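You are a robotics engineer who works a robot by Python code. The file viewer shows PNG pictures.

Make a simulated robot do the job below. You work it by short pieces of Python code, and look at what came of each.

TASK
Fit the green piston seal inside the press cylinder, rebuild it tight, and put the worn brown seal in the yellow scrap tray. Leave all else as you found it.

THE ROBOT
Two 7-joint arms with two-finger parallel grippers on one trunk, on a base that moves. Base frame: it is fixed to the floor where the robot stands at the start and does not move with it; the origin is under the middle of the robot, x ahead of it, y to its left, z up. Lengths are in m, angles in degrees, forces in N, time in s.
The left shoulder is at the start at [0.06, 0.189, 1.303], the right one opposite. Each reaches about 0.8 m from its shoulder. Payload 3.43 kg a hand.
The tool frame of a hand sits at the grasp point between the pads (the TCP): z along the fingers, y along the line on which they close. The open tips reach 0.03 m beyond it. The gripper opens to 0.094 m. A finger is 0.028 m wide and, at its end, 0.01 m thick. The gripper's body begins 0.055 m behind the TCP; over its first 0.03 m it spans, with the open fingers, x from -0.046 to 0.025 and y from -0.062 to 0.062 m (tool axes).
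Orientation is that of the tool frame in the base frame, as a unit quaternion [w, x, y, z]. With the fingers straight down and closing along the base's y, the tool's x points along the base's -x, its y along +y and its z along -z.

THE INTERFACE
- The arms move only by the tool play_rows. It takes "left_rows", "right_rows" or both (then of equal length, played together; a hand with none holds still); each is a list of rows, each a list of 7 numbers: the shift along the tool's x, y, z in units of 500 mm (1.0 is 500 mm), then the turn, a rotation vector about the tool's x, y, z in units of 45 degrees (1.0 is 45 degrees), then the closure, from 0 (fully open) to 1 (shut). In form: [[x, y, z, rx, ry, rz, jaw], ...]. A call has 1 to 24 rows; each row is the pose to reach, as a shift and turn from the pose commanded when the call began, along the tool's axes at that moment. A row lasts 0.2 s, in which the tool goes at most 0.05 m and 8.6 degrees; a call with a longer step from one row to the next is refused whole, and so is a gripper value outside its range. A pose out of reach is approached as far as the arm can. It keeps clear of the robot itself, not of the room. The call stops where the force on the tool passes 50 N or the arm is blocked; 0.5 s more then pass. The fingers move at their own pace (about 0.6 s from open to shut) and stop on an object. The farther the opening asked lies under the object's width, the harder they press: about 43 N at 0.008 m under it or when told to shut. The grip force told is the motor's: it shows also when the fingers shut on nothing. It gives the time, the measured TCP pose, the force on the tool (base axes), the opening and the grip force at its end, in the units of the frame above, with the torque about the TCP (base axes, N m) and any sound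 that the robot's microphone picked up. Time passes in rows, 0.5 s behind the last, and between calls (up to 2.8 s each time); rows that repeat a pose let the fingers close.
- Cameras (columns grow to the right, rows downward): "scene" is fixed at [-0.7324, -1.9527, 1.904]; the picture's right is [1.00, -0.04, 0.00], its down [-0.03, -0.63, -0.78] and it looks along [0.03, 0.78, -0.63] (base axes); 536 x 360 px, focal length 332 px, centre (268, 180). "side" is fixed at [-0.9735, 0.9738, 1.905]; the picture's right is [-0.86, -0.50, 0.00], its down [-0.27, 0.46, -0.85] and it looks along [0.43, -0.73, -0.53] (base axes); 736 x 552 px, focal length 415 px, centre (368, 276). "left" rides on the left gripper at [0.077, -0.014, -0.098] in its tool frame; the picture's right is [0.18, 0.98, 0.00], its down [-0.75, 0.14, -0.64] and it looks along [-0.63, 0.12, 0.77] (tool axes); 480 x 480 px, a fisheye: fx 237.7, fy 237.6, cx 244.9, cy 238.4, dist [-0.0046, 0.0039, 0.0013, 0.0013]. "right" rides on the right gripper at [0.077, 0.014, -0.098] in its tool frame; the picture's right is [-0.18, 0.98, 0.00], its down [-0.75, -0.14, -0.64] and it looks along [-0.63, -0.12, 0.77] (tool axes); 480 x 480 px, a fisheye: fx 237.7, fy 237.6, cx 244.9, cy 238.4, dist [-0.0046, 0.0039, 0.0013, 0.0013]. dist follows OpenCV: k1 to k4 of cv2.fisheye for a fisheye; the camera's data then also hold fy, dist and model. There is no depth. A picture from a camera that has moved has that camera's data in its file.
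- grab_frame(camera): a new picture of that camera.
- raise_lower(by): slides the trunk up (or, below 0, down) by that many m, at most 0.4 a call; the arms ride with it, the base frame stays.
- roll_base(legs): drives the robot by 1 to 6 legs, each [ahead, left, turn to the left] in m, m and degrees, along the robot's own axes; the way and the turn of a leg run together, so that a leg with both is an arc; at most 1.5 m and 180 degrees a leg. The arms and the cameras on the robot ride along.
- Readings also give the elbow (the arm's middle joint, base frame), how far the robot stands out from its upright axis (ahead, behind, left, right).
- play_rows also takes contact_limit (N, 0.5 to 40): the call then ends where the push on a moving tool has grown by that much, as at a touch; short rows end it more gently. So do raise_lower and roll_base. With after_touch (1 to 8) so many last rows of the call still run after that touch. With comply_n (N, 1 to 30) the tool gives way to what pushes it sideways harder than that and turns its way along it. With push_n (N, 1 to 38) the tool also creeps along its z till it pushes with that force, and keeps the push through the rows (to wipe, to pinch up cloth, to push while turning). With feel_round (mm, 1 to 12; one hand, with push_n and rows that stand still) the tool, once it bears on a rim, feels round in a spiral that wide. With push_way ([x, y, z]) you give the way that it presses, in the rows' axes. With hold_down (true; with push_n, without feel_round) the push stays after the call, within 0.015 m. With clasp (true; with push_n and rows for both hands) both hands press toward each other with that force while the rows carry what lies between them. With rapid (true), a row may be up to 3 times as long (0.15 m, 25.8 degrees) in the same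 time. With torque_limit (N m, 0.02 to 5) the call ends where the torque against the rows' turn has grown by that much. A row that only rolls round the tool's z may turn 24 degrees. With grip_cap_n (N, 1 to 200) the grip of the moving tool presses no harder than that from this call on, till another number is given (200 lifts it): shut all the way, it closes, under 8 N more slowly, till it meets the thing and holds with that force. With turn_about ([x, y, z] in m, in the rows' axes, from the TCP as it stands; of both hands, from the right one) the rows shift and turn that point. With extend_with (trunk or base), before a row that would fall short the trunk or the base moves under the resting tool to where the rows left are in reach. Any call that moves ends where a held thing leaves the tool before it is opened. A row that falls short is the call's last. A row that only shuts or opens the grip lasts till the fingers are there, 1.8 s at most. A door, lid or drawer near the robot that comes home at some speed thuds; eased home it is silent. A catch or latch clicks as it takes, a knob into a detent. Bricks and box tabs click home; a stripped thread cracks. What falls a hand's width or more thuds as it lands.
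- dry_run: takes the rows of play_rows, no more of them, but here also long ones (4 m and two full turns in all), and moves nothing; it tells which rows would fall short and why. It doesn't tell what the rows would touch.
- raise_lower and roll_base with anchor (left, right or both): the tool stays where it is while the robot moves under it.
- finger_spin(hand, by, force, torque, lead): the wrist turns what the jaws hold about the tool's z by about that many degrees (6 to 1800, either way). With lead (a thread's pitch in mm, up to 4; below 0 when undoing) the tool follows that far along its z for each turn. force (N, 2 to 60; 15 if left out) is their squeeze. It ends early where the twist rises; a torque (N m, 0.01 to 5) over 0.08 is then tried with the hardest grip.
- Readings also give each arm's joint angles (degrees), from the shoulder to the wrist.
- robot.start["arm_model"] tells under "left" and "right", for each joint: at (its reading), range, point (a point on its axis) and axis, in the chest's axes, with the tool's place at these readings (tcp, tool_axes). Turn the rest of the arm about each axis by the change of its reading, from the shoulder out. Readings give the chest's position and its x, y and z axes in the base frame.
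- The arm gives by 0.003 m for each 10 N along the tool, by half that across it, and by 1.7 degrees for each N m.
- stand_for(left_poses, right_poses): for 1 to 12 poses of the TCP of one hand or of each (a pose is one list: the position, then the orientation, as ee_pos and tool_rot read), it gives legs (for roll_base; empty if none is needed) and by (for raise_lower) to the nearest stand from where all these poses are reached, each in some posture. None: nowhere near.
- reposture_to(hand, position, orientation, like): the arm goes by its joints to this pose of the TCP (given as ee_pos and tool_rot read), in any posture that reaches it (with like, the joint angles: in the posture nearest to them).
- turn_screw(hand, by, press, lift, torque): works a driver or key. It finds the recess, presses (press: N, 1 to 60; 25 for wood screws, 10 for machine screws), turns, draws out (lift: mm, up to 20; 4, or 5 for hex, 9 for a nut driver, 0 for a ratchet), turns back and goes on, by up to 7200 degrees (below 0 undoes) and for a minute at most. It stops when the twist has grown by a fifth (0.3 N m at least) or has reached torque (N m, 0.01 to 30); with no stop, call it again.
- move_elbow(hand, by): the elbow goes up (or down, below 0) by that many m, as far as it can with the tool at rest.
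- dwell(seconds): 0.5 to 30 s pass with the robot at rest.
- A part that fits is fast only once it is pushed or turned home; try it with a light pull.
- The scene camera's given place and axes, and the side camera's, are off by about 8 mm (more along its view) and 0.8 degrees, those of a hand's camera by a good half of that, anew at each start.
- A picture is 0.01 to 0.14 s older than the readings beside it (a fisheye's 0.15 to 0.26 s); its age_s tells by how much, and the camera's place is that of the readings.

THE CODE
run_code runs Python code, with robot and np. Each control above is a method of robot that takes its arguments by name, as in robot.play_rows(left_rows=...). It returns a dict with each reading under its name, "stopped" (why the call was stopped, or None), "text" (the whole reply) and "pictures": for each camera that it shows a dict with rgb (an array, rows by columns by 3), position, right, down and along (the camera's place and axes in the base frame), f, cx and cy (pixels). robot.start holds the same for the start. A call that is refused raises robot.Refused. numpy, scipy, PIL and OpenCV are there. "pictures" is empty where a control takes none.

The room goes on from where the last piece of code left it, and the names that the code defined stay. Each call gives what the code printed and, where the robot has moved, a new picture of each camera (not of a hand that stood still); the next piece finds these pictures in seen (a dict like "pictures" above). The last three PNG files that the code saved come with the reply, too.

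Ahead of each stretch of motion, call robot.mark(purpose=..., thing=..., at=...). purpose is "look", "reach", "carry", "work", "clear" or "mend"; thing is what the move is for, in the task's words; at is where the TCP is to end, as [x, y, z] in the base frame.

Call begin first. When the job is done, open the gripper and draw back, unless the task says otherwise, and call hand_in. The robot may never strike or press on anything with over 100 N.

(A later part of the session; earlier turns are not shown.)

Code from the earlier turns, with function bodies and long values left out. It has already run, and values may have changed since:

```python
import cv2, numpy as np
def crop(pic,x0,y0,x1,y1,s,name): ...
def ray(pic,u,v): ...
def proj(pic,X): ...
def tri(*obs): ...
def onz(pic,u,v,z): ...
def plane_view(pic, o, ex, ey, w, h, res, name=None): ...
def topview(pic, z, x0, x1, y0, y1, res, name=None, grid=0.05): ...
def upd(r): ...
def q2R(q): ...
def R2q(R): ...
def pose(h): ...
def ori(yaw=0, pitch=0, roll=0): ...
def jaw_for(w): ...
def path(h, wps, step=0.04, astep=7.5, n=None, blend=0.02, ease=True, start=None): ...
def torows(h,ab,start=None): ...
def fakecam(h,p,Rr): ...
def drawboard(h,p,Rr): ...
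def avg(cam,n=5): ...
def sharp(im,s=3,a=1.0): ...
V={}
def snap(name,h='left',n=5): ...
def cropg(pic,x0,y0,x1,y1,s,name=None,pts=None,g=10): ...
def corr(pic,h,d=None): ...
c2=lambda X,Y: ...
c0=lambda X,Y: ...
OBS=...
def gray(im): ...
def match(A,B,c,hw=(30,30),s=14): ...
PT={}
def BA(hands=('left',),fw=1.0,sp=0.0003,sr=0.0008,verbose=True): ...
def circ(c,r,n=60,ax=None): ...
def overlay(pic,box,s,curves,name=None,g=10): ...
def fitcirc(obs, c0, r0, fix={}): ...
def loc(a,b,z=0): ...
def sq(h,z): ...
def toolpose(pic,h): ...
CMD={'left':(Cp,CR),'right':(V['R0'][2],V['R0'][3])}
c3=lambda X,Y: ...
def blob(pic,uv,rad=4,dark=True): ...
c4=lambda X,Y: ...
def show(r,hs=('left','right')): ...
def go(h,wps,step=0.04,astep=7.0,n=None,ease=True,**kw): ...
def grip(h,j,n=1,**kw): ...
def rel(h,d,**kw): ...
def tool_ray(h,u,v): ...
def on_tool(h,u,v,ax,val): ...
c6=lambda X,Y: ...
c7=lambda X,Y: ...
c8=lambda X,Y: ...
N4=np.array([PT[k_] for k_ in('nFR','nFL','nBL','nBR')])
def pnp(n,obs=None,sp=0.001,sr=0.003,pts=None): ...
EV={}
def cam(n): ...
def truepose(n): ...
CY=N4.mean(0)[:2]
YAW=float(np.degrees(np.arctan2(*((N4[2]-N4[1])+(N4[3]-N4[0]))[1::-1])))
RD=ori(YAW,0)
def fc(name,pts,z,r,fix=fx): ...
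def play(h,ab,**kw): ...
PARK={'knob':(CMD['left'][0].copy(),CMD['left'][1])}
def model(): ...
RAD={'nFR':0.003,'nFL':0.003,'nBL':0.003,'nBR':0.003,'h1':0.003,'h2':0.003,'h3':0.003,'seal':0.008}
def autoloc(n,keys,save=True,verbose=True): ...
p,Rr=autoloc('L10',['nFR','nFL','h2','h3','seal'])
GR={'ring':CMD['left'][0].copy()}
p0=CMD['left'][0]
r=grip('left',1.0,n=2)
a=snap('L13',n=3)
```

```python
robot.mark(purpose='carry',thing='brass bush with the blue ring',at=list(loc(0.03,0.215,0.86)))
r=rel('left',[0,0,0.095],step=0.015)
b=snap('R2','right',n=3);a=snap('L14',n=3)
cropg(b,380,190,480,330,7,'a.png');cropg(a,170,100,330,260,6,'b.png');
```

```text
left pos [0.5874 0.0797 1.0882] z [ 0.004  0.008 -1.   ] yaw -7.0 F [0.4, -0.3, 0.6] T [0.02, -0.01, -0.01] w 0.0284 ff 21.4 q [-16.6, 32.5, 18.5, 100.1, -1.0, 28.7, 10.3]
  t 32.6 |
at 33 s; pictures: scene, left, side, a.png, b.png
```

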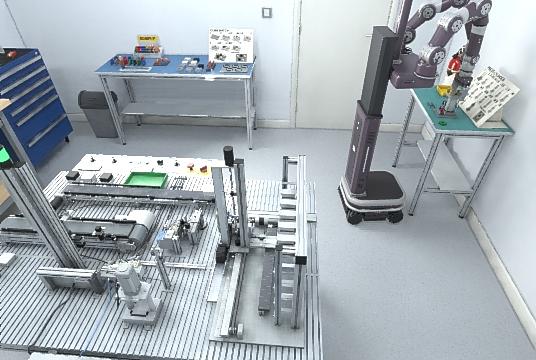

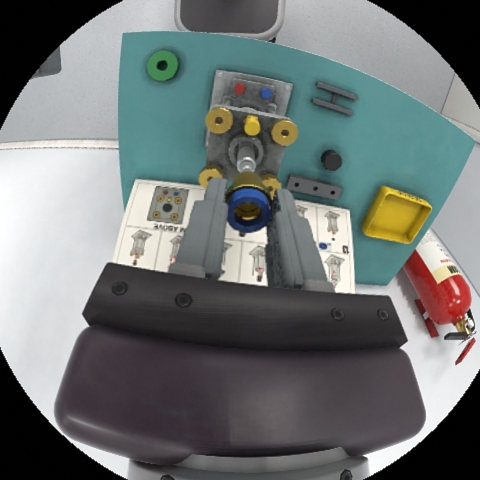

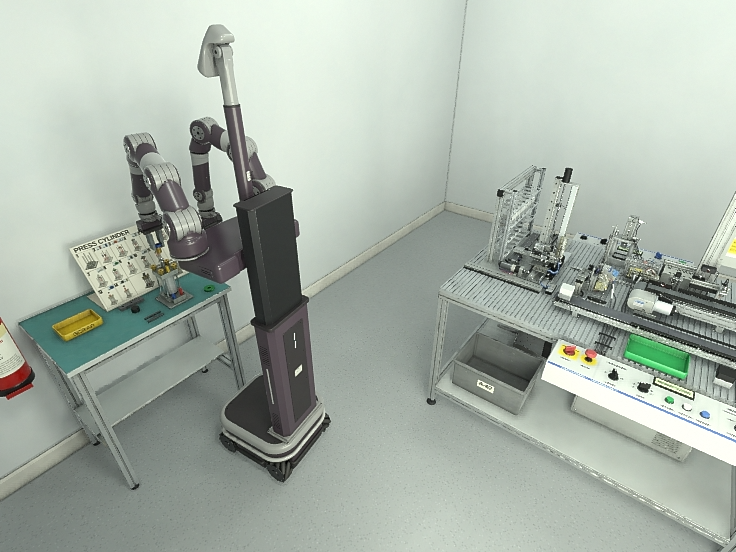

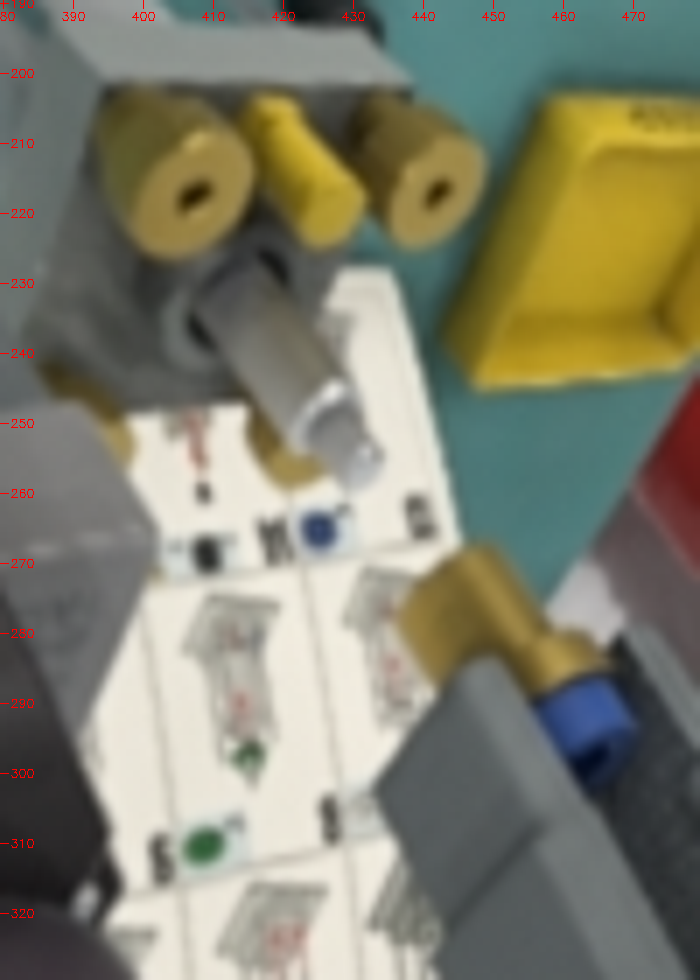

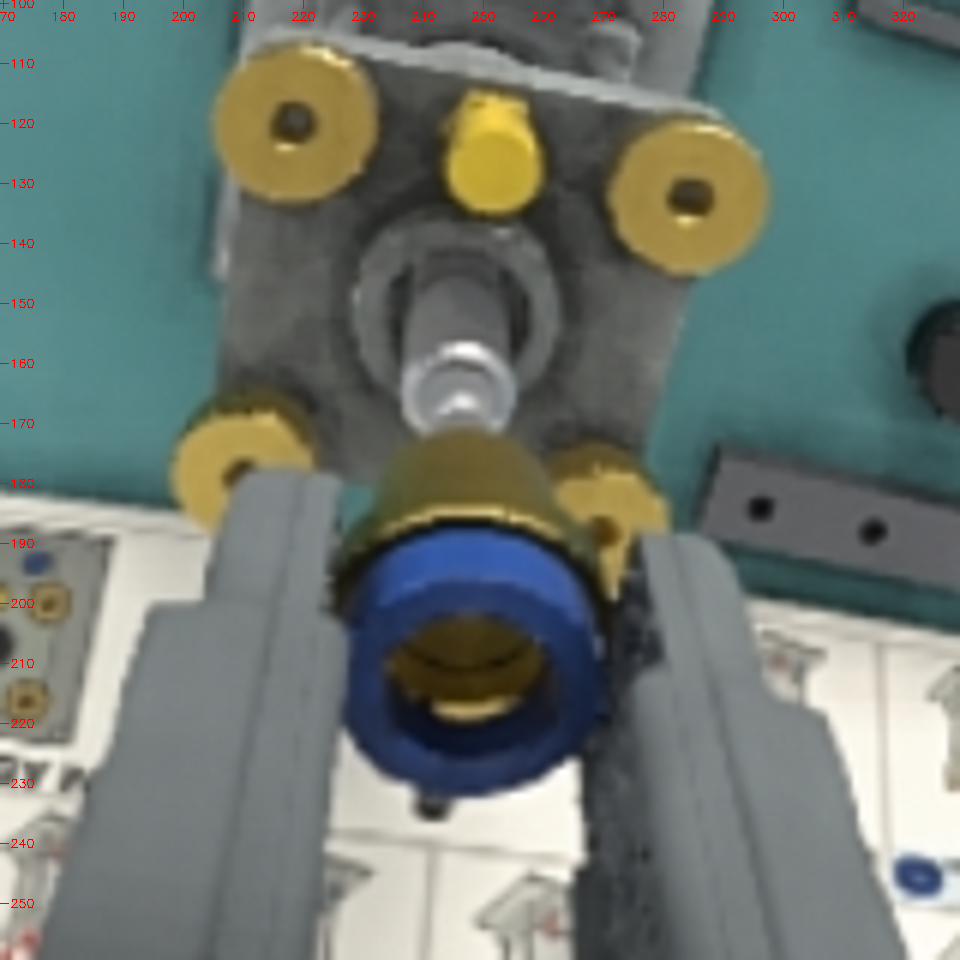

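```python
print(on_tool('left',247,171.3,0,0.011))
off=on_tool('left',247,171.3,0,0.011)[2]
B=loc(0.03,0.215,0.80+off+0.012)
r=go('left',[(loc(0.01,0.06,1.08),RD),(loc(0.025,0.17,1.01),),(loc(0.03,0.215,0.93),),(B,)],step=0.03)
if not r['stopped']:
    r=rel('left',[0,0,-0.021],n=7,ease=False,contact_limit=2.5)
a=snap('L15',n=3);cropg(a,170,100,330,260,6,'b.png');
```

```text
[0.011      0.00030047 0.05777626]
left pos [0.6448 0.2905 0.871 ] z [ 0.002  0.004 -1.   ] yaw -7.1 F [0.6, -0.2, -1.6] T [-0.01, 0.0, 0.02] w 0.0284 ff 21.3 q [12.8, 73.2, 18.1, 66.3, -0.6, 22.1, -19.4]
  t 36.2 | 
left pos [0.6445 0.2897 0.8534] z [ 0.002  0.004 -1.   ] yaw -7.1 F [0.3, -0.3, -0.1] T [-0.02, 0.02, -0.04] w 0.0284 ff 21.2 q [12.8, 76.8, 17.6, 63.3, -0.6, 22.0, -19.3]
  t 38.3 | stopped in row 7 (left hand): the force on the tool changed by as much as was asked; the commanded pose now lies on the row's line, as far along as the tool got
at 38 s; pictures: scene, left, side, b.png
```

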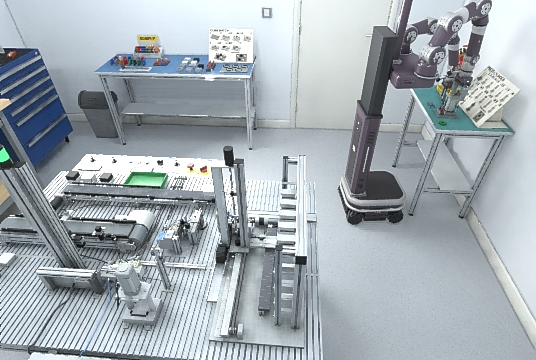

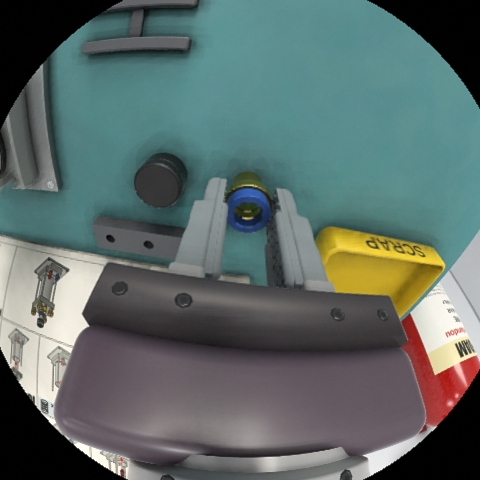

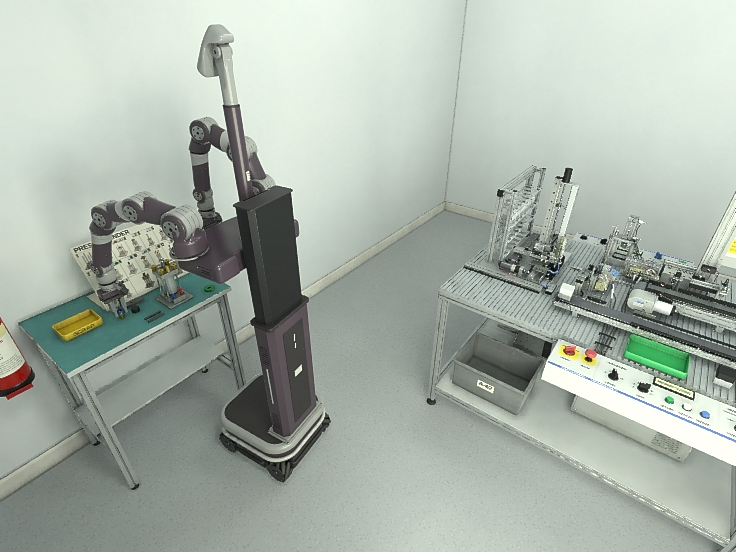

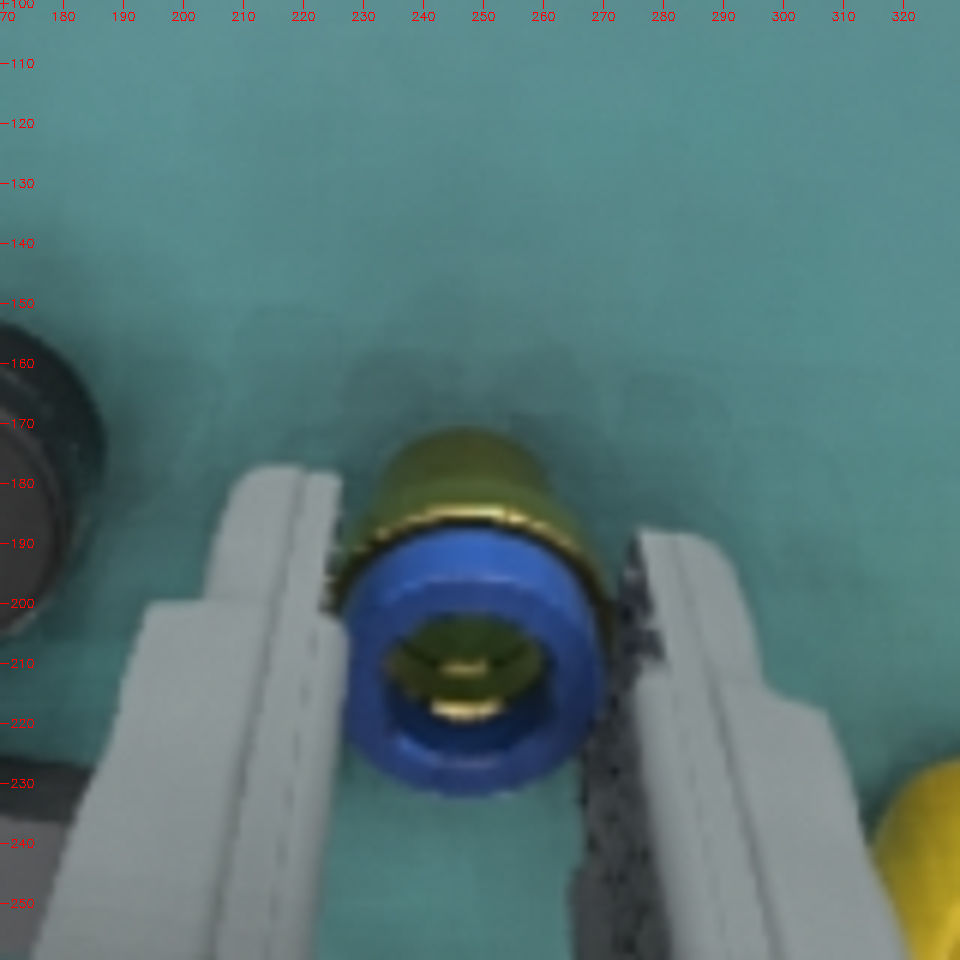

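```python
PARK['bush']=(CMD['left'][0].copy(),CMD['left'][1]);print(PARK['bush'][0])
robot.mark(purpose='clear',thing='brass bush with the blue ring',at=list(CMD['left'][0]+[0,0,0.05]))
r=grip('left',jaw_for(0.042))
RP=ori(YAW-90,0); YP=PT['yel'].copy()
robot.mark(purpose='reach',thing='yellow plug of the press cylinder',at=[YP[0],YP[1],0.9945])
p0=CMD['left'][0]
r=go('left',[(p0+[0,0,0.04],RD),(loc(0.01,0.18,0.98),ori(YAW-25),jaw_for(0.035)),(loc(-0.02,0.08,1.045),ori(YAW-65),jaw_for(0.022)),([YP[0]-0.001,YP[1],1.045],RP,jaw_for(0.0175))],step=0.04,astep=8)
a=snap('L16',n=3)
def model(): return [circ(loc(0,0,z),r) for z,r in[(1.004,0.005),(0.991,0.008),(0.959,0.017)]]+[sq(0.039,0.947)]+[circ(loc(a_,b_,0.969),0.012) for a_ in(-.03,.03) for b_ in(-.03,.03)]+[circ(PT['yel'],0.007)]
overlay(cam('L16'),(170,100,330,260),6,model(),'a.png');
```

```text
[0.64350245 0.28907315 0.85342626]
left pos [0.6443 0.2906 0.8529] z [ 0.     0.004 -1.   ] yaw -7.1 F [0.7, -0.2, -1.0] T [0.02, -0.01, 0.0] w 0.0423 ff 0.1 q [12.9, 76.9, 17.6, 63.2, -0.5, 22.1, -19.5]
  t 38.8 | 
left pos [0.5592 0.0825 1.0448] z [ 0.  0. -1.] yaw -97.0 F [-0.8, 0.3, 0.5] T [-0.03, -0.03, 0.03] w 0.0214 ff 3.2 q [-17.2, 33.1, 25.7, 101.5, -0.5, 19.6, -79.4]
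  t 42.6 |
at 43 s; pictures: scene, left, side, a.png
```

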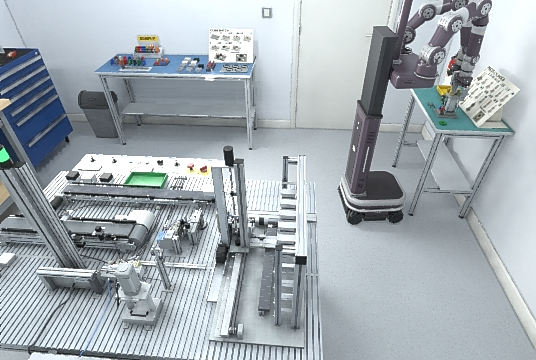

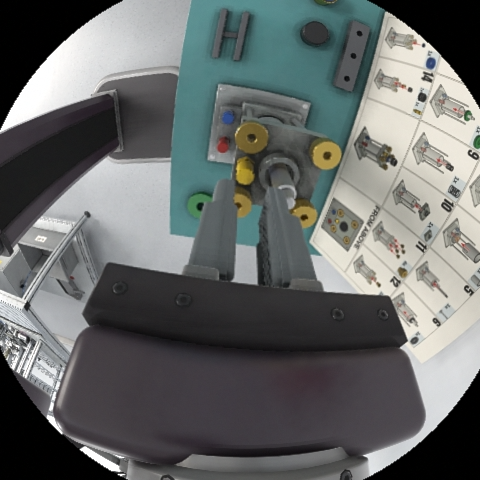

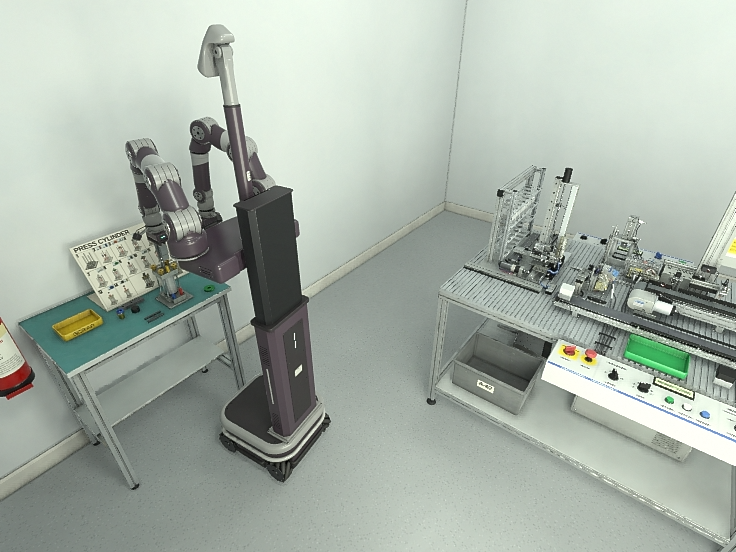

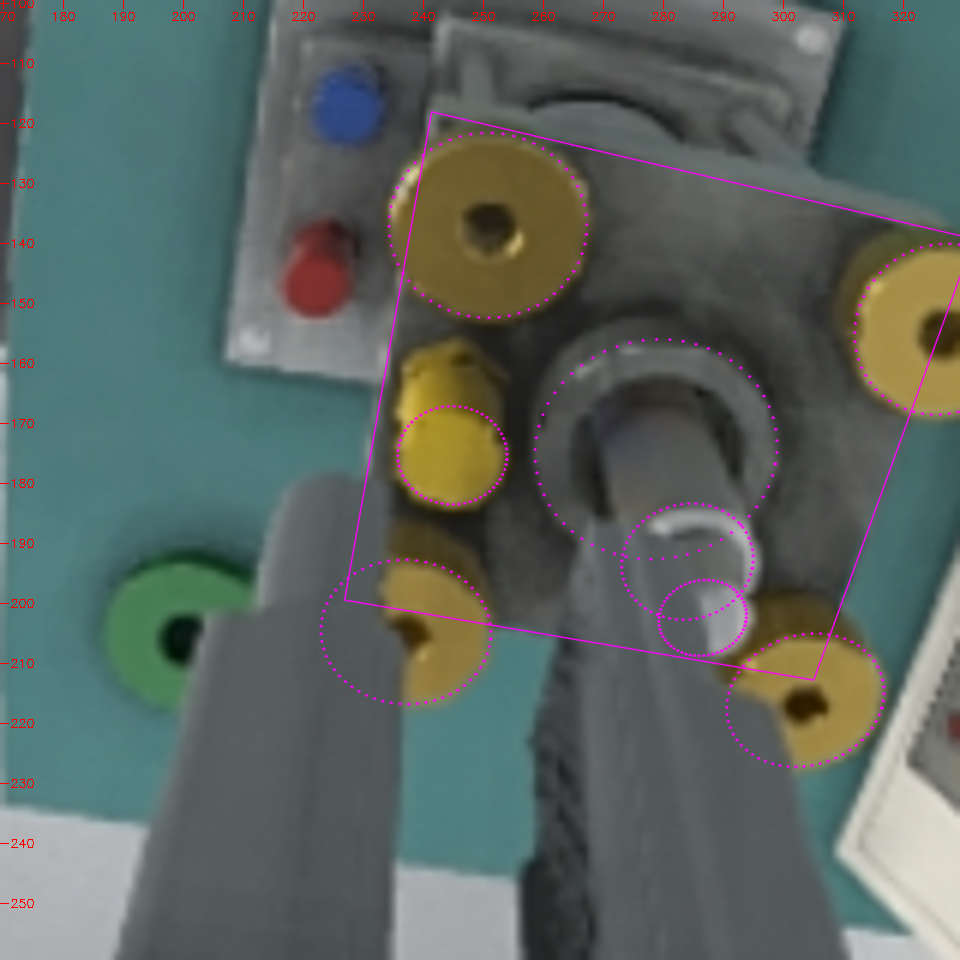

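```python
c9=lambda X,Y:(170+X/6-0.5,100+Y/6-0.5)
n='L16'
for kk in('nFL','nBL','nBR','h1','h2','h3'):
    g=proj(cam(n),PT[kk]) if kk!='h1' else proj(cam(n),2*PT['h2']-PT['h3']); OBS[kk][n]=blob(V[n][1],g,6 if kk[0]=='n' else 4)
for kk,xy in dict(blue=(347,110),red=(316,285),bR=(254,341),bBL=(811,37),yel=(450,458)).items(): OBS[kk][n]=c9(*xy)
autoloc('L14',['nFR','nFL','h2','h3','seal'],verbose=False);OBS['h1']['L14']=blob(V['L14'][1],c9(761,508))
for kk,g in dict(h1=(110,237.5),h2=(148,244)).items(): OBS[kk]['L15']=blob(V['L15'][1],g,6)
OBS['bBL']['L15']=blob(V['L15'][1],(50,185),4,dark=False)
EV.clear()
s=BA(sp=0.0008,sr=0.002)
def refit():
    global N4,CY,YAW,RD
    N4=np.array([PT[k_] for k_ in('nFR','nFL','nBL','nBR')]);CY=N4.mean(0)[:2]; YAW=float(np.degrees(np.arctan2(*((N4[2]-N4[1])+(N4[3]-N4[0]))[1::-1]))); RD=ori(YAW,0)
    print(N4.mean(0),YAW,[round(float(np.linalg.norm(N4[i]-N4[i-1])),4) for i in range(4)])
refit()
def toloc(p): 
    c,s_=np.cos(np.radians(YAW)),np.sin(np.radians(YAW));d=np.array(p)[:2]-CY;return np.array([d[0]*c+d[1]*s_,-d[0]*s_+d[1]*c,p[2]])
print(toloc(PT['yel']),[toloc(PT[k_]) for k_ in('h1','h2','h3')])
pnp('L16');p,Rr=truepose('L16');print(p,p-CMD['left'][0],(Rr*CMD['left'][1].inv()).as_rotvec(degrees=True))
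```

```text
left [0.08 0.83 2.39] [ 0.5  -0.33  0.03] sd [0.46 0.49 0.82 1.95 2.3  2.38]
rms 0.6162721525459722
nFR [0.5541 0.0529 0.9684]
nFL [0.5618 0.1127 0.9683]
nBL [0.6214 0.1053 0.9688]
yel [0.5591 0.0827 0.9726]
bR [0.5128 0.0369 0.8033]
bL [0.5249 0.1388 0.8036]
red [0.5321 0.0681 0.8562]
blue [0.5367 0.1035 0.8452]
seal [ 0.4938 -0.0522  0.8039]
h2 [0.6965 0.2122 0.808 ]
h3 [0.701  0.2479 0.8081]
nBR [0.6138 0.0456 0.969 ]
bBL [0.639  0.1238 0.8033]
h1 [0.6917 0.176  0.8082]
[0.58777565 0.07913744 0.96861142] -7.039158908909344 [0.0602, 0.0603, 0.0601, 0.0602]
[-2.88624916e-02 -1.58568116e-06  9.72582376e-01] [array([0.0912947 , 0.10891777, 0.80822581]), array([0.09161963, 0.14534586, 0.80798679]), array([0.091646  , 0.18132921, 0.80811901])]
[0.56050134 0.08288337 1.04326557] [ 2.39214115e-03  9.71250115e-05 -1.73443196e-03] [ 0.18611488 -0.10723954  0.17071624]
at 43 s; pictures: none, as the robot has not moved
```

```python
YP=PT['yel'].copy();RP=ori(YAW-90,0)
CMD['left']=(np.array([0.5602,0.0828,1.0438]),CMD['left'][1])
t=loc(-0.0295,0,1.006)
r=go('left',[([t[0],t[1],1.036],RP),(t,RP)],step=0.012)
a=snap('L17',n=3);autoloc('L17',['nFL','nBL','nBR','h1','h2'])
overlay(cam('L17'),(170,100,330,260),6,model(),'a.png');
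print(on_tool('left',*proj(cam('L17'),YP),2,1.006-0.9726))
```

```text
left pos [0.5568 0.0821 1.0047] z [-0.001  0.001 -1.   ] yaw -97.0 F [0.6, -0.3, 0.4] T [-0.01, -0.02, 0.01] w 0.0179 ff 0.0 q [-17.3, 38.5, 27.8, 98.6, -0.6, 15.0, -79.1]
  t 44.7 | 
L17 true [0.5576 0.0824 1.0042] minus CMD mm [-0.9 -0.3 -1.8] rot [ 0.27 -0.07  0.27] res 0.61
[-0.000731    0.00167959  0.0334    ]
at 45 s; pictures: scene, left, side, a.png
```

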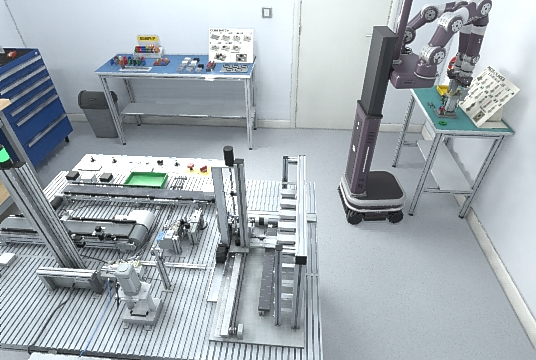

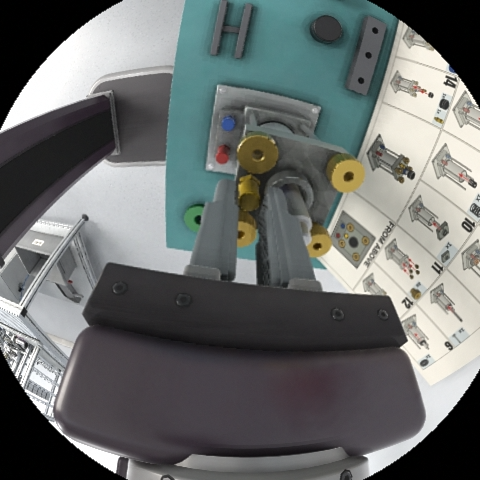

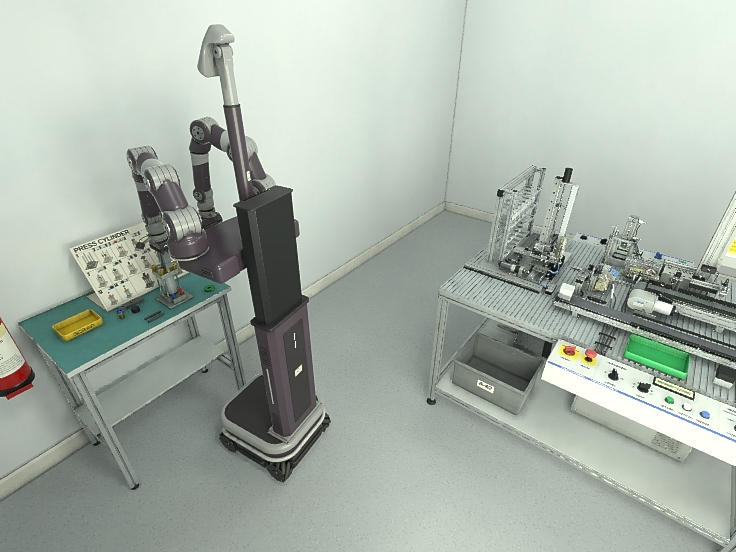

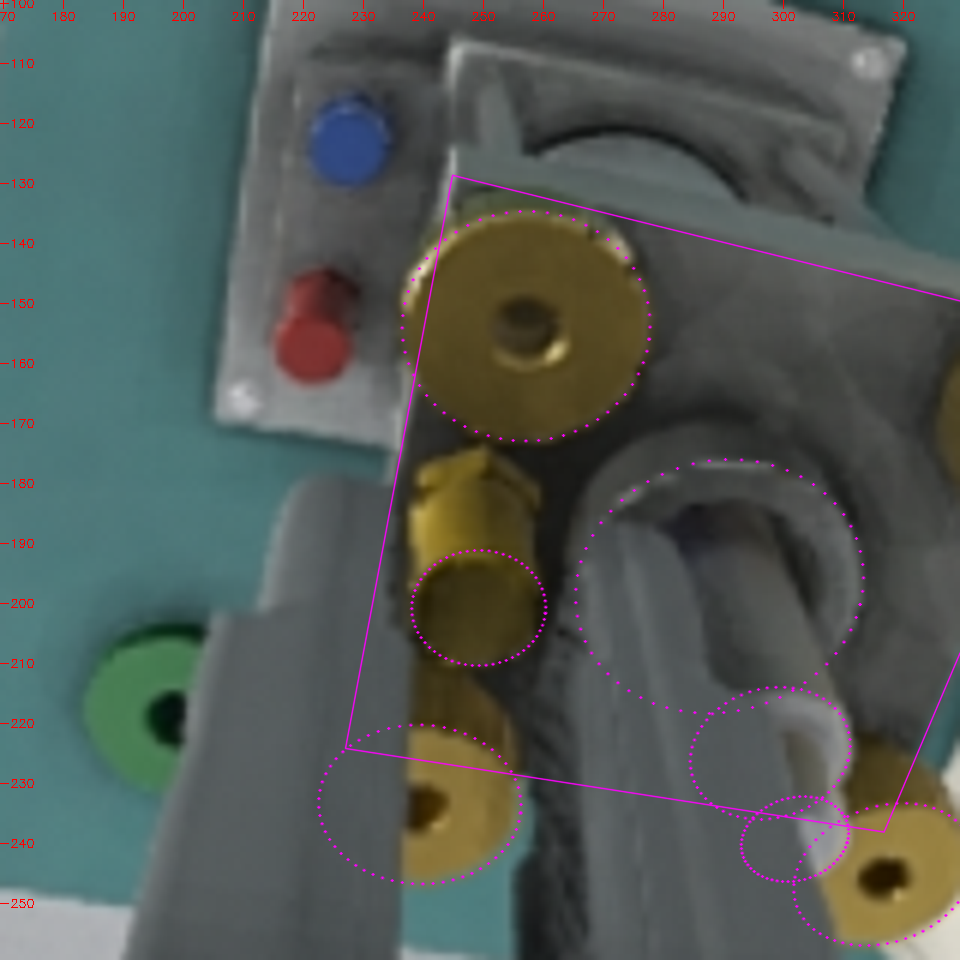

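```python
print(on_tool('left',234.5,180,0,0.014),on_tool('left',267,186,0,0.014))
r=rel('left',[0.0007,0,-0.0100],n=3,ease=False,contact_limit=5)
if not r['stopped']:
    r=grip('left',1.0,n=2,grip_cap_n=30)
    GR['plug']=CMD['left'][0].copy()
    a=snap('L18',n=3);autoloc('L18',['nFL','nBL','nBR','h1','h2'])
    overlay(cam('L18'),(170,100,330,260),6,model(),'a.png');
    robot.mark(purpose='work',thing='yellow plug of the press cylinder',at=list(CMD['left'][0]+[0,0,0.016]))
    r=rel('left',[0,0,0.016],n=4,ease=False,contact_limit=16)
    a=snap('L19',n=3);cropg(a,170,100,330,260,6,'b.png');
```

```text
[ 0.014      -0.00997581  0.02968118] [0.014      0.00951188 0.02893473]
left pos [0.5561 0.0828 0.9955] z [ 0.  0. -1.] yaw -97.0 F [1.1, -0.1, 1.7] T [0.01, -0.05, -0.02] w 0.0176 ff 0.1 q [-17.3, 39.9, 28.3, 97.7, -0.7, 14.0, -79.1]
  t 45.7 | 
left pos [0.5576 0.0816 0.9961] z [ 0.001  0.001 -1.   ] yaw -97.0 F [2.5, 0.4, 2.7] T [-0.01, -0.02, -0.01] w 0.0125 ff 26.8 q [-17.3, 39.9, 28.2, 97.6, -0.8, 13.9, -79.0]
  t 46.5 | 
L18 true [0.5586 0.0827 0.9952] minus CMD mm [-0.6 -0.  -0.8] rot [ 0.2  -0.21  0.32] res 0.58
left pos [0.5573 0.0819 1.011 ] z [ 0.  0. -1.] yaw -97.0 F [0.6, 0.1, -0.4] T [0.03, 0.0, 0.01] w 0.0125 ff 26.8 q [-17.3, 37.5, 27.6, 99.0, -0.6, 15.7, -79.2]
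  t 47.7 | heard: pop
at 48 s; pictures: scene, left, side, a.png, b.png
```

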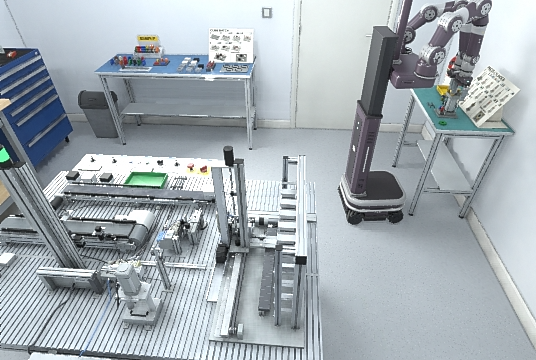

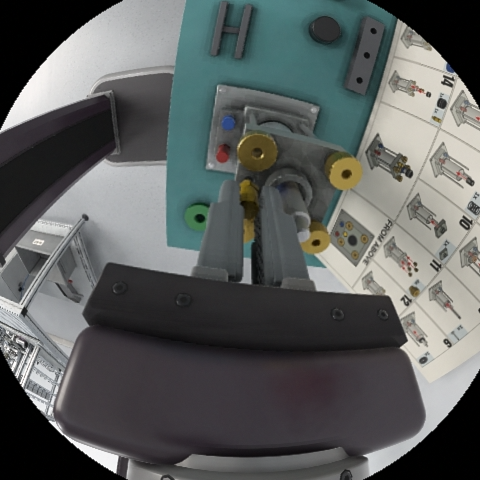

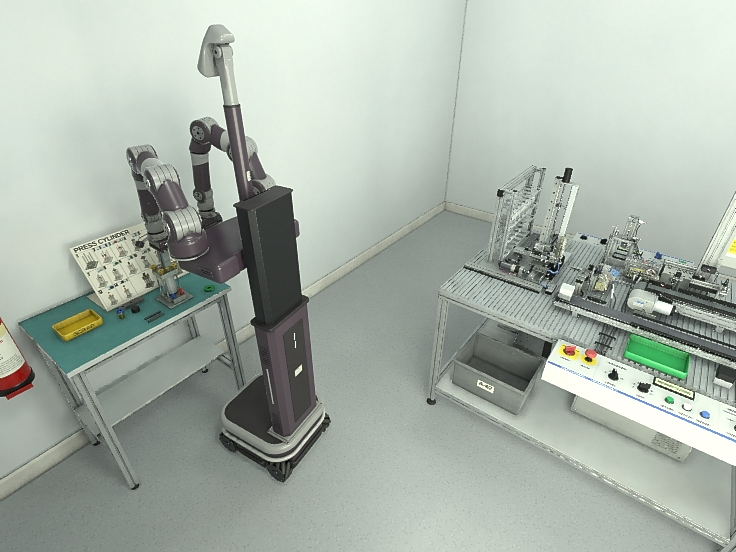

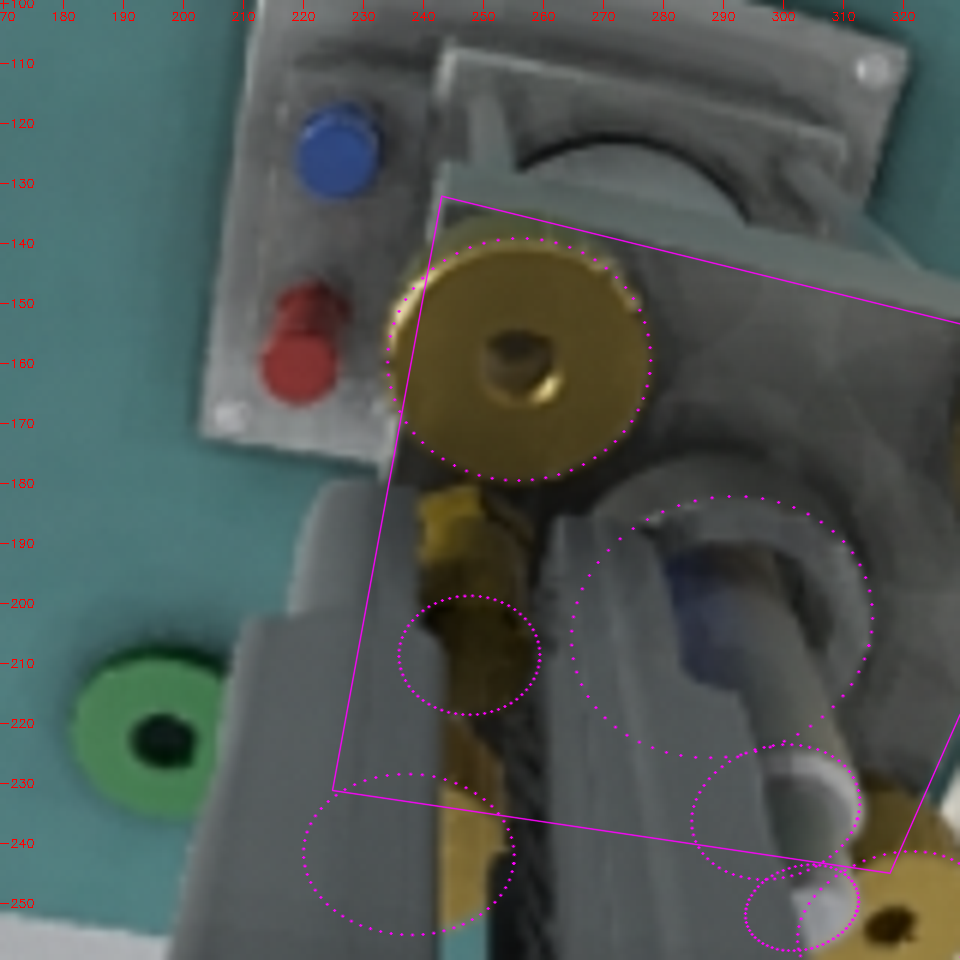

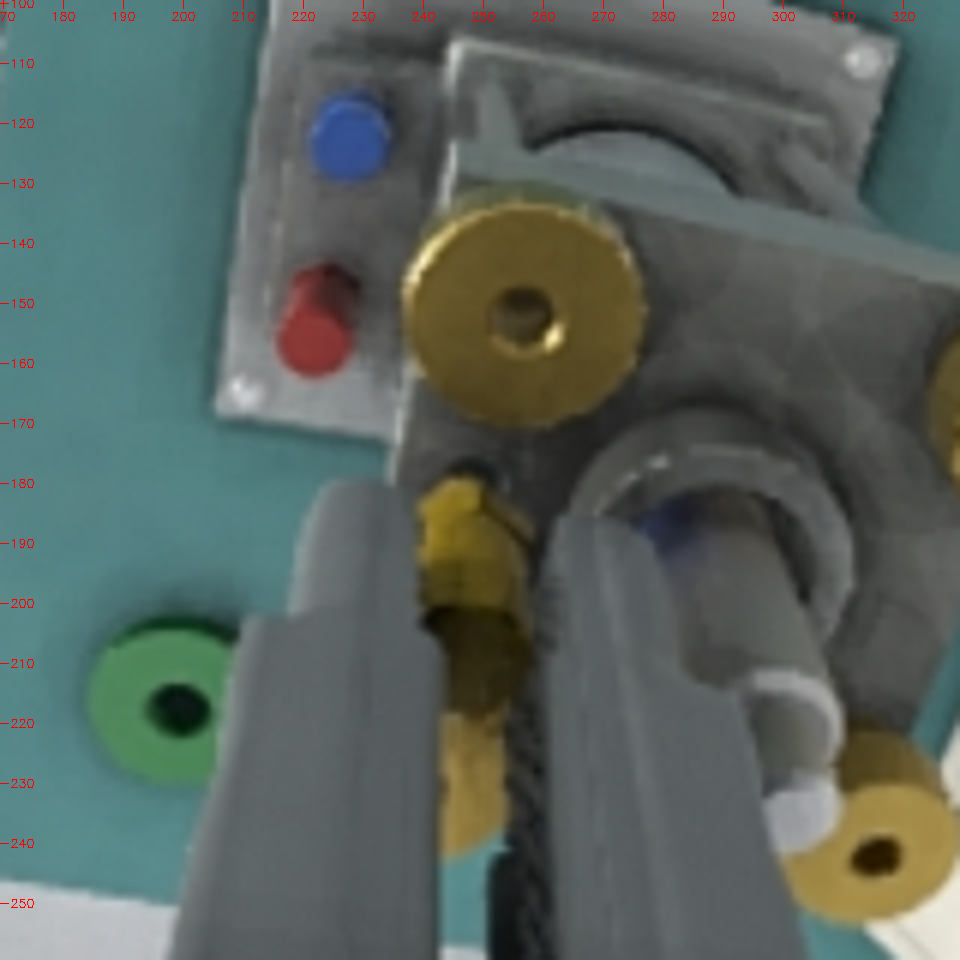

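```python
H=PT['h2']
robot.mark(purpose='carry',thing='yellow plug of the press cylinder',at=[H[0],H[1],0.856])
p0=CMD['left'][0]
r=go('left',[(p0+[0,0,0.036],),(loc(-0.02,0.05,1.05),),(loc(0.06,0.135,1.0),),([H[0],H[1],0.93],),([H[0],H[1],0.878],)],step=0.035)
a=snap('L20',n=3)
overlay(cam('L20'),(170,100,330,260),6,[circ(PT[k_],0.0035) for k_ in('h1','h2','h3')],'a.png');
```

```text
left pos [0.6944 0.2121 0.8789] z [ 0.  0. -1.] yaw -97.0 F [0.7, 0.0, -0.6] T [-0.01, -0.01, 0.02] w 0.0125 ff 26.9 q [2.5, 78.2, 14.4, 55.7, -0.1, 31.4, -99.4]
  t 50.4 |
at 50 s; pictures: scene, left, side, a.png
```

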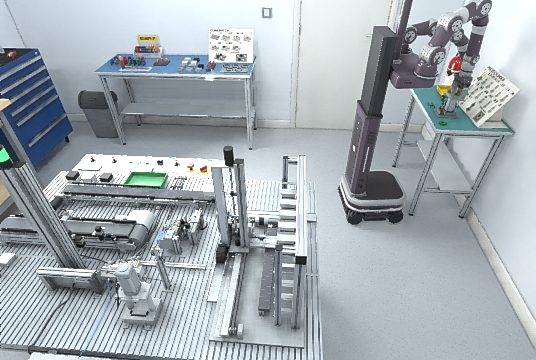

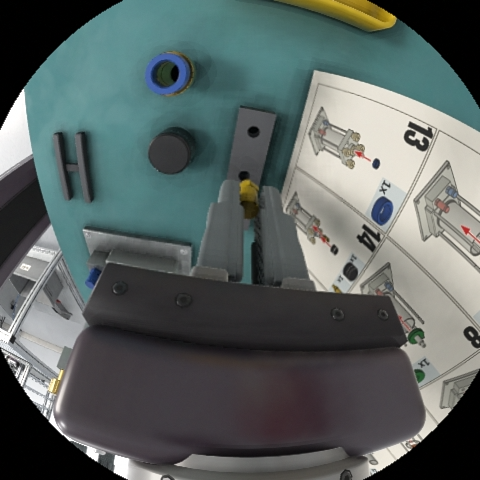

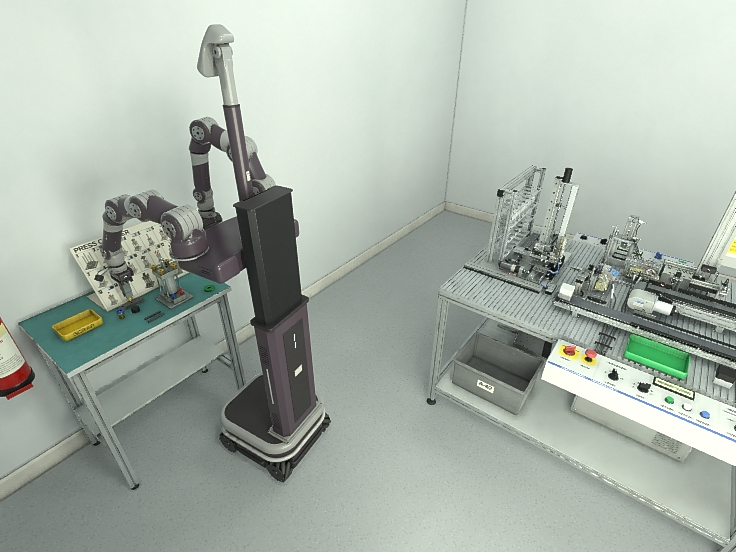

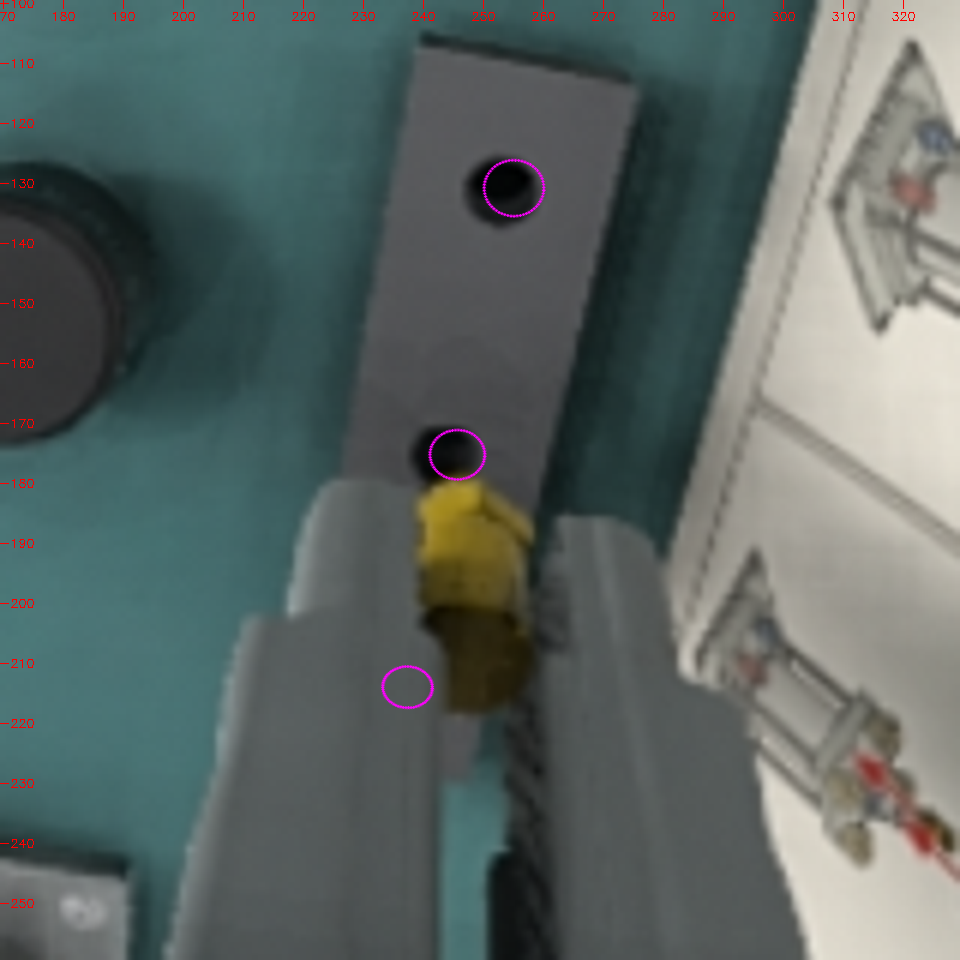

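```python
def tool_ray(h,u,v):
    n=h[0].upper()+'0';o_,d=ray(corr(V[n][1],h),u,v);p,Rr=V[n][2],V[n][3]
    return Rr.inv().apply(o_-p),Rr.inv().apply(d)
h3=blob(V['L20'][1],(253,131),8);print(h3)
for z in(0.068,0.070,0.072):
    a_,b_=on_tool('left',*h3,2,z),on_tool('left',243.7,175.4,2,z);print(z,np.round(a_*1000,1),np.round(b_*1000,1),np.linalg.norm(a_-b_))
p,Rr=truepose('L18');pl=Rr.inv().apply(PT['yel']-p);print('plug top in tool',pl, Rr.inv().apply(PT['yel']-[0,0,0.035]-p))
```

```text
(np.float64(253.1386019697334), np.float64(131.36079750180158))
0.068 [35.9 -2.1 68. ] [ 0.8 -2.4 68. ] 0.03510934228332195
0.07 [35.4 -2.  70. ] [-0.1 -2.3 70. ] 0.03553438142447838
0.072 [34.9 -1.8 72. ] [-1.  -2.1 72. ] 0.0359594205656348
plug top in tool [-7.77572990e-05  4.79878949e-04  2.26082548e-02] [-0.00021657  0.00036534  0.05760779]
at 50 s; pictures: none, as the robot has not moved
```

```python
print(toolpose(V['L20'][1],'left')[0],CMD['left'][0])
d=CMD['left'][1].apply([-0.0005,-0.0024,0]);p0=CMD['left'][0]
r=go('left',[(p0+d+[0,0,-0.007],),(p0+d+[0,0,-0.027],)],n=8,ease=False,contact_limit=3)
a=snap('L21',n=3);cropg(a,170,100,330,260,6,'b.png');
```

```text
[0.69717903 0.21194167 0.87879368] [0.69651651 0.21216    0.878     ]
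left pos [0.6924 0.2128 0.858 ] z [-0.001 -0.001 -1.   ] yaw -97.0 F [0.3, -0.5, 0.2] T [-0.04, -0.03, 0.0] w 0.0125 ff 27.6 q [2.6, 82.1, 13.8, 52.7, 0.0, 31.2, -99.6]
  t 52.4 | stopped in row 8 (left hand): the force on the tool changed by as much as was asked; the commanded pose now lies on the row's line, as far along as the tool got
at 52 s; pictures: scene, left, side, b.png
```

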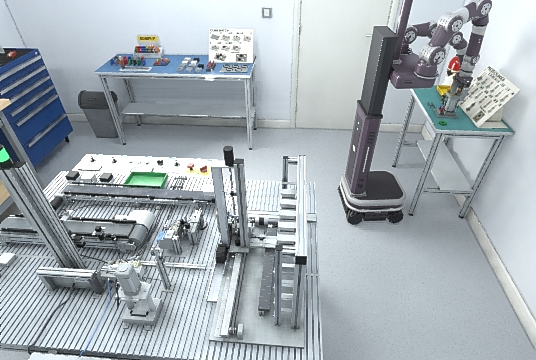

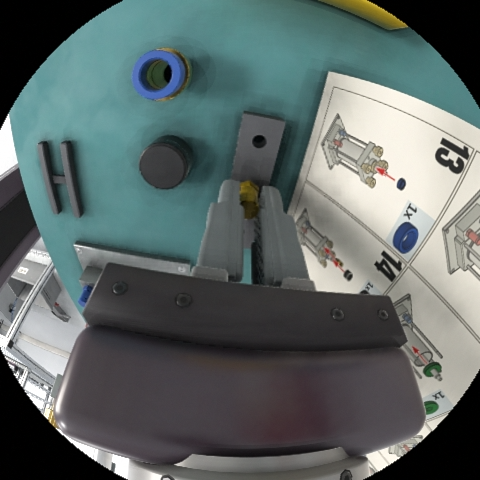

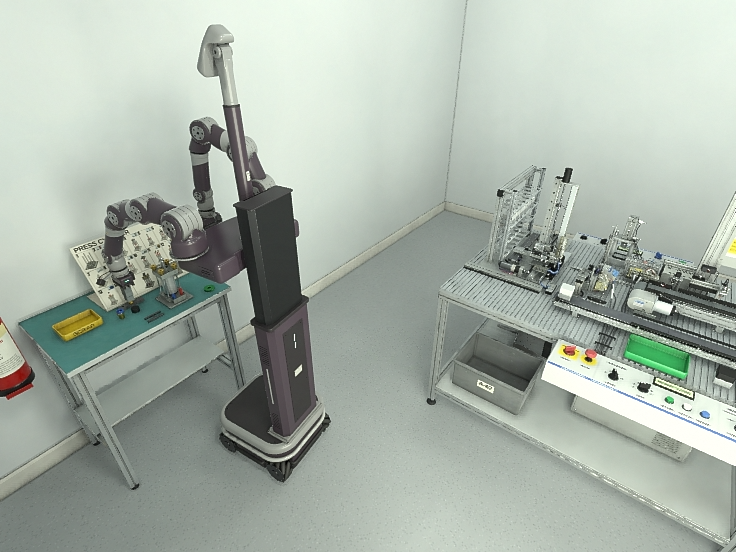

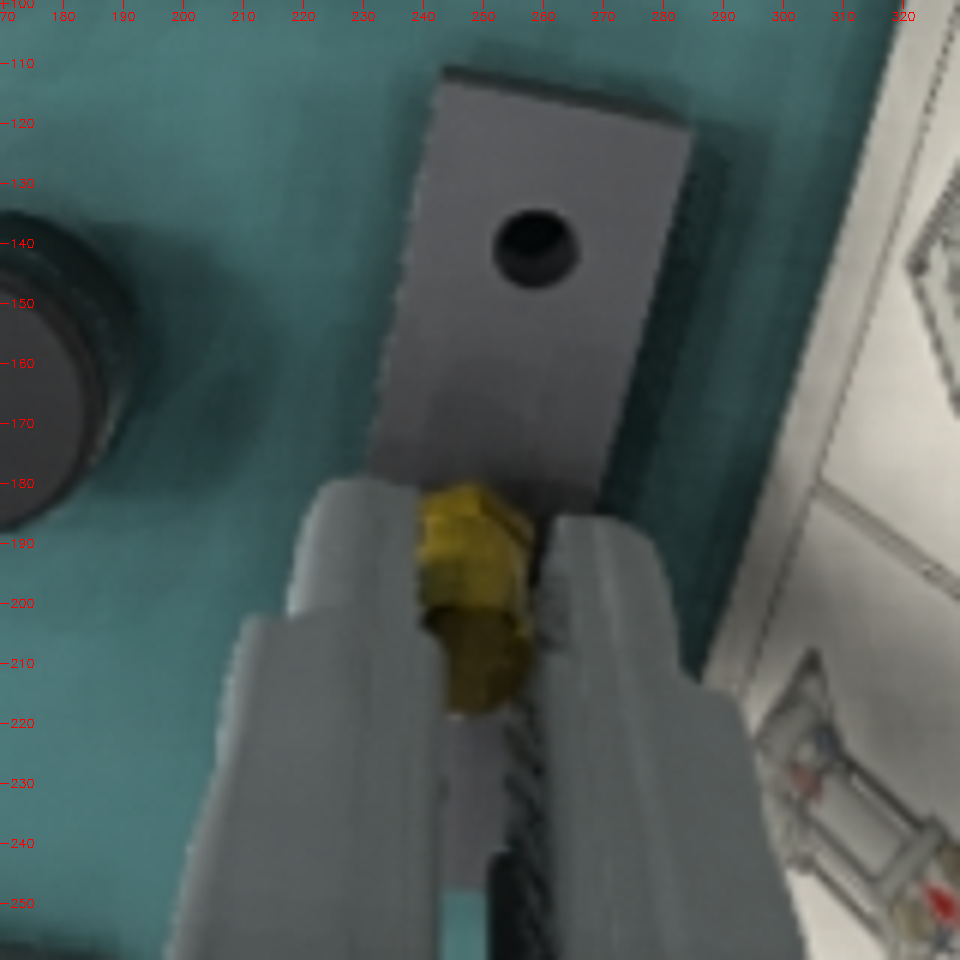

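```python
PARK['plug']=(CMD['left'][0].copy(),CMD['left'][1]);print(PARK['plug'][0],on_tool('left',*blob(V['L21'][1],(258.5,140.7),9),2,0.049))
robot.mark(purpose='clear',thing='yellow plug of the press cylinder',at=list(CMD['left'][0]+[0,0,0.04]))
r=grip('left',jaw_for(0.026))
N=PT['nFL']
robot.mark(purpose='reach',thing='front-left nut of the press cylinder',at=[N[0],N[1],0.9915])
p0=CMD['left'][0]
r=go('left',[(p0+[0,0,0.035],),(loc(0.05,0.135,0.99),RP,jaw_for(0.034)),(loc(-0.02,0.06,1.04),),([N[0],N[1],1.035],),([N[0],N[1],1.01],)],step=0.035)
a=snap('L22',n=3);autoloc('L22',['nFL','nBL','nBR','h1','h3'])
overlay(cam('L22'),(170,100,330,260),6,model()[:-1],'a.png');
```

```text
[0.69407333 0.21195789 0.85802557] [0.03472005 0.00110488 0.049     ]
left pos [0.691  0.213  0.8584] z [-0.001 -0.001 -1.   ] yaw -97.0 F [0.0, 1.1, -0.3] T [0.02, -0.02, -0.03] w 0.0261 ff 0.0 q [2.7, 81.9, 14.0, 53.0, 0.0, 30.9, -99.7]
  t 53.0 | 
left pos [0.5602 0.1141 1.0108] z [-0.001  0.004 -1.   ] yaw -96.8 F [0.2, 0.3, 0.2] T [0.02, 0.01, 0.01] w 0.0345 ff 0.2 q [-12.3, 35.8, 30.5, 98.3, -0.4, 15.5, -84.3]
  t 55.5 | 
L22 true [0.5617 0.1139 1.0116] minus CMD mm [-0.   1.2  1.6] rot [0.39 0.08 0.18] res 8.2
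at 55 s; pictures: scene, left, side, a.png
```

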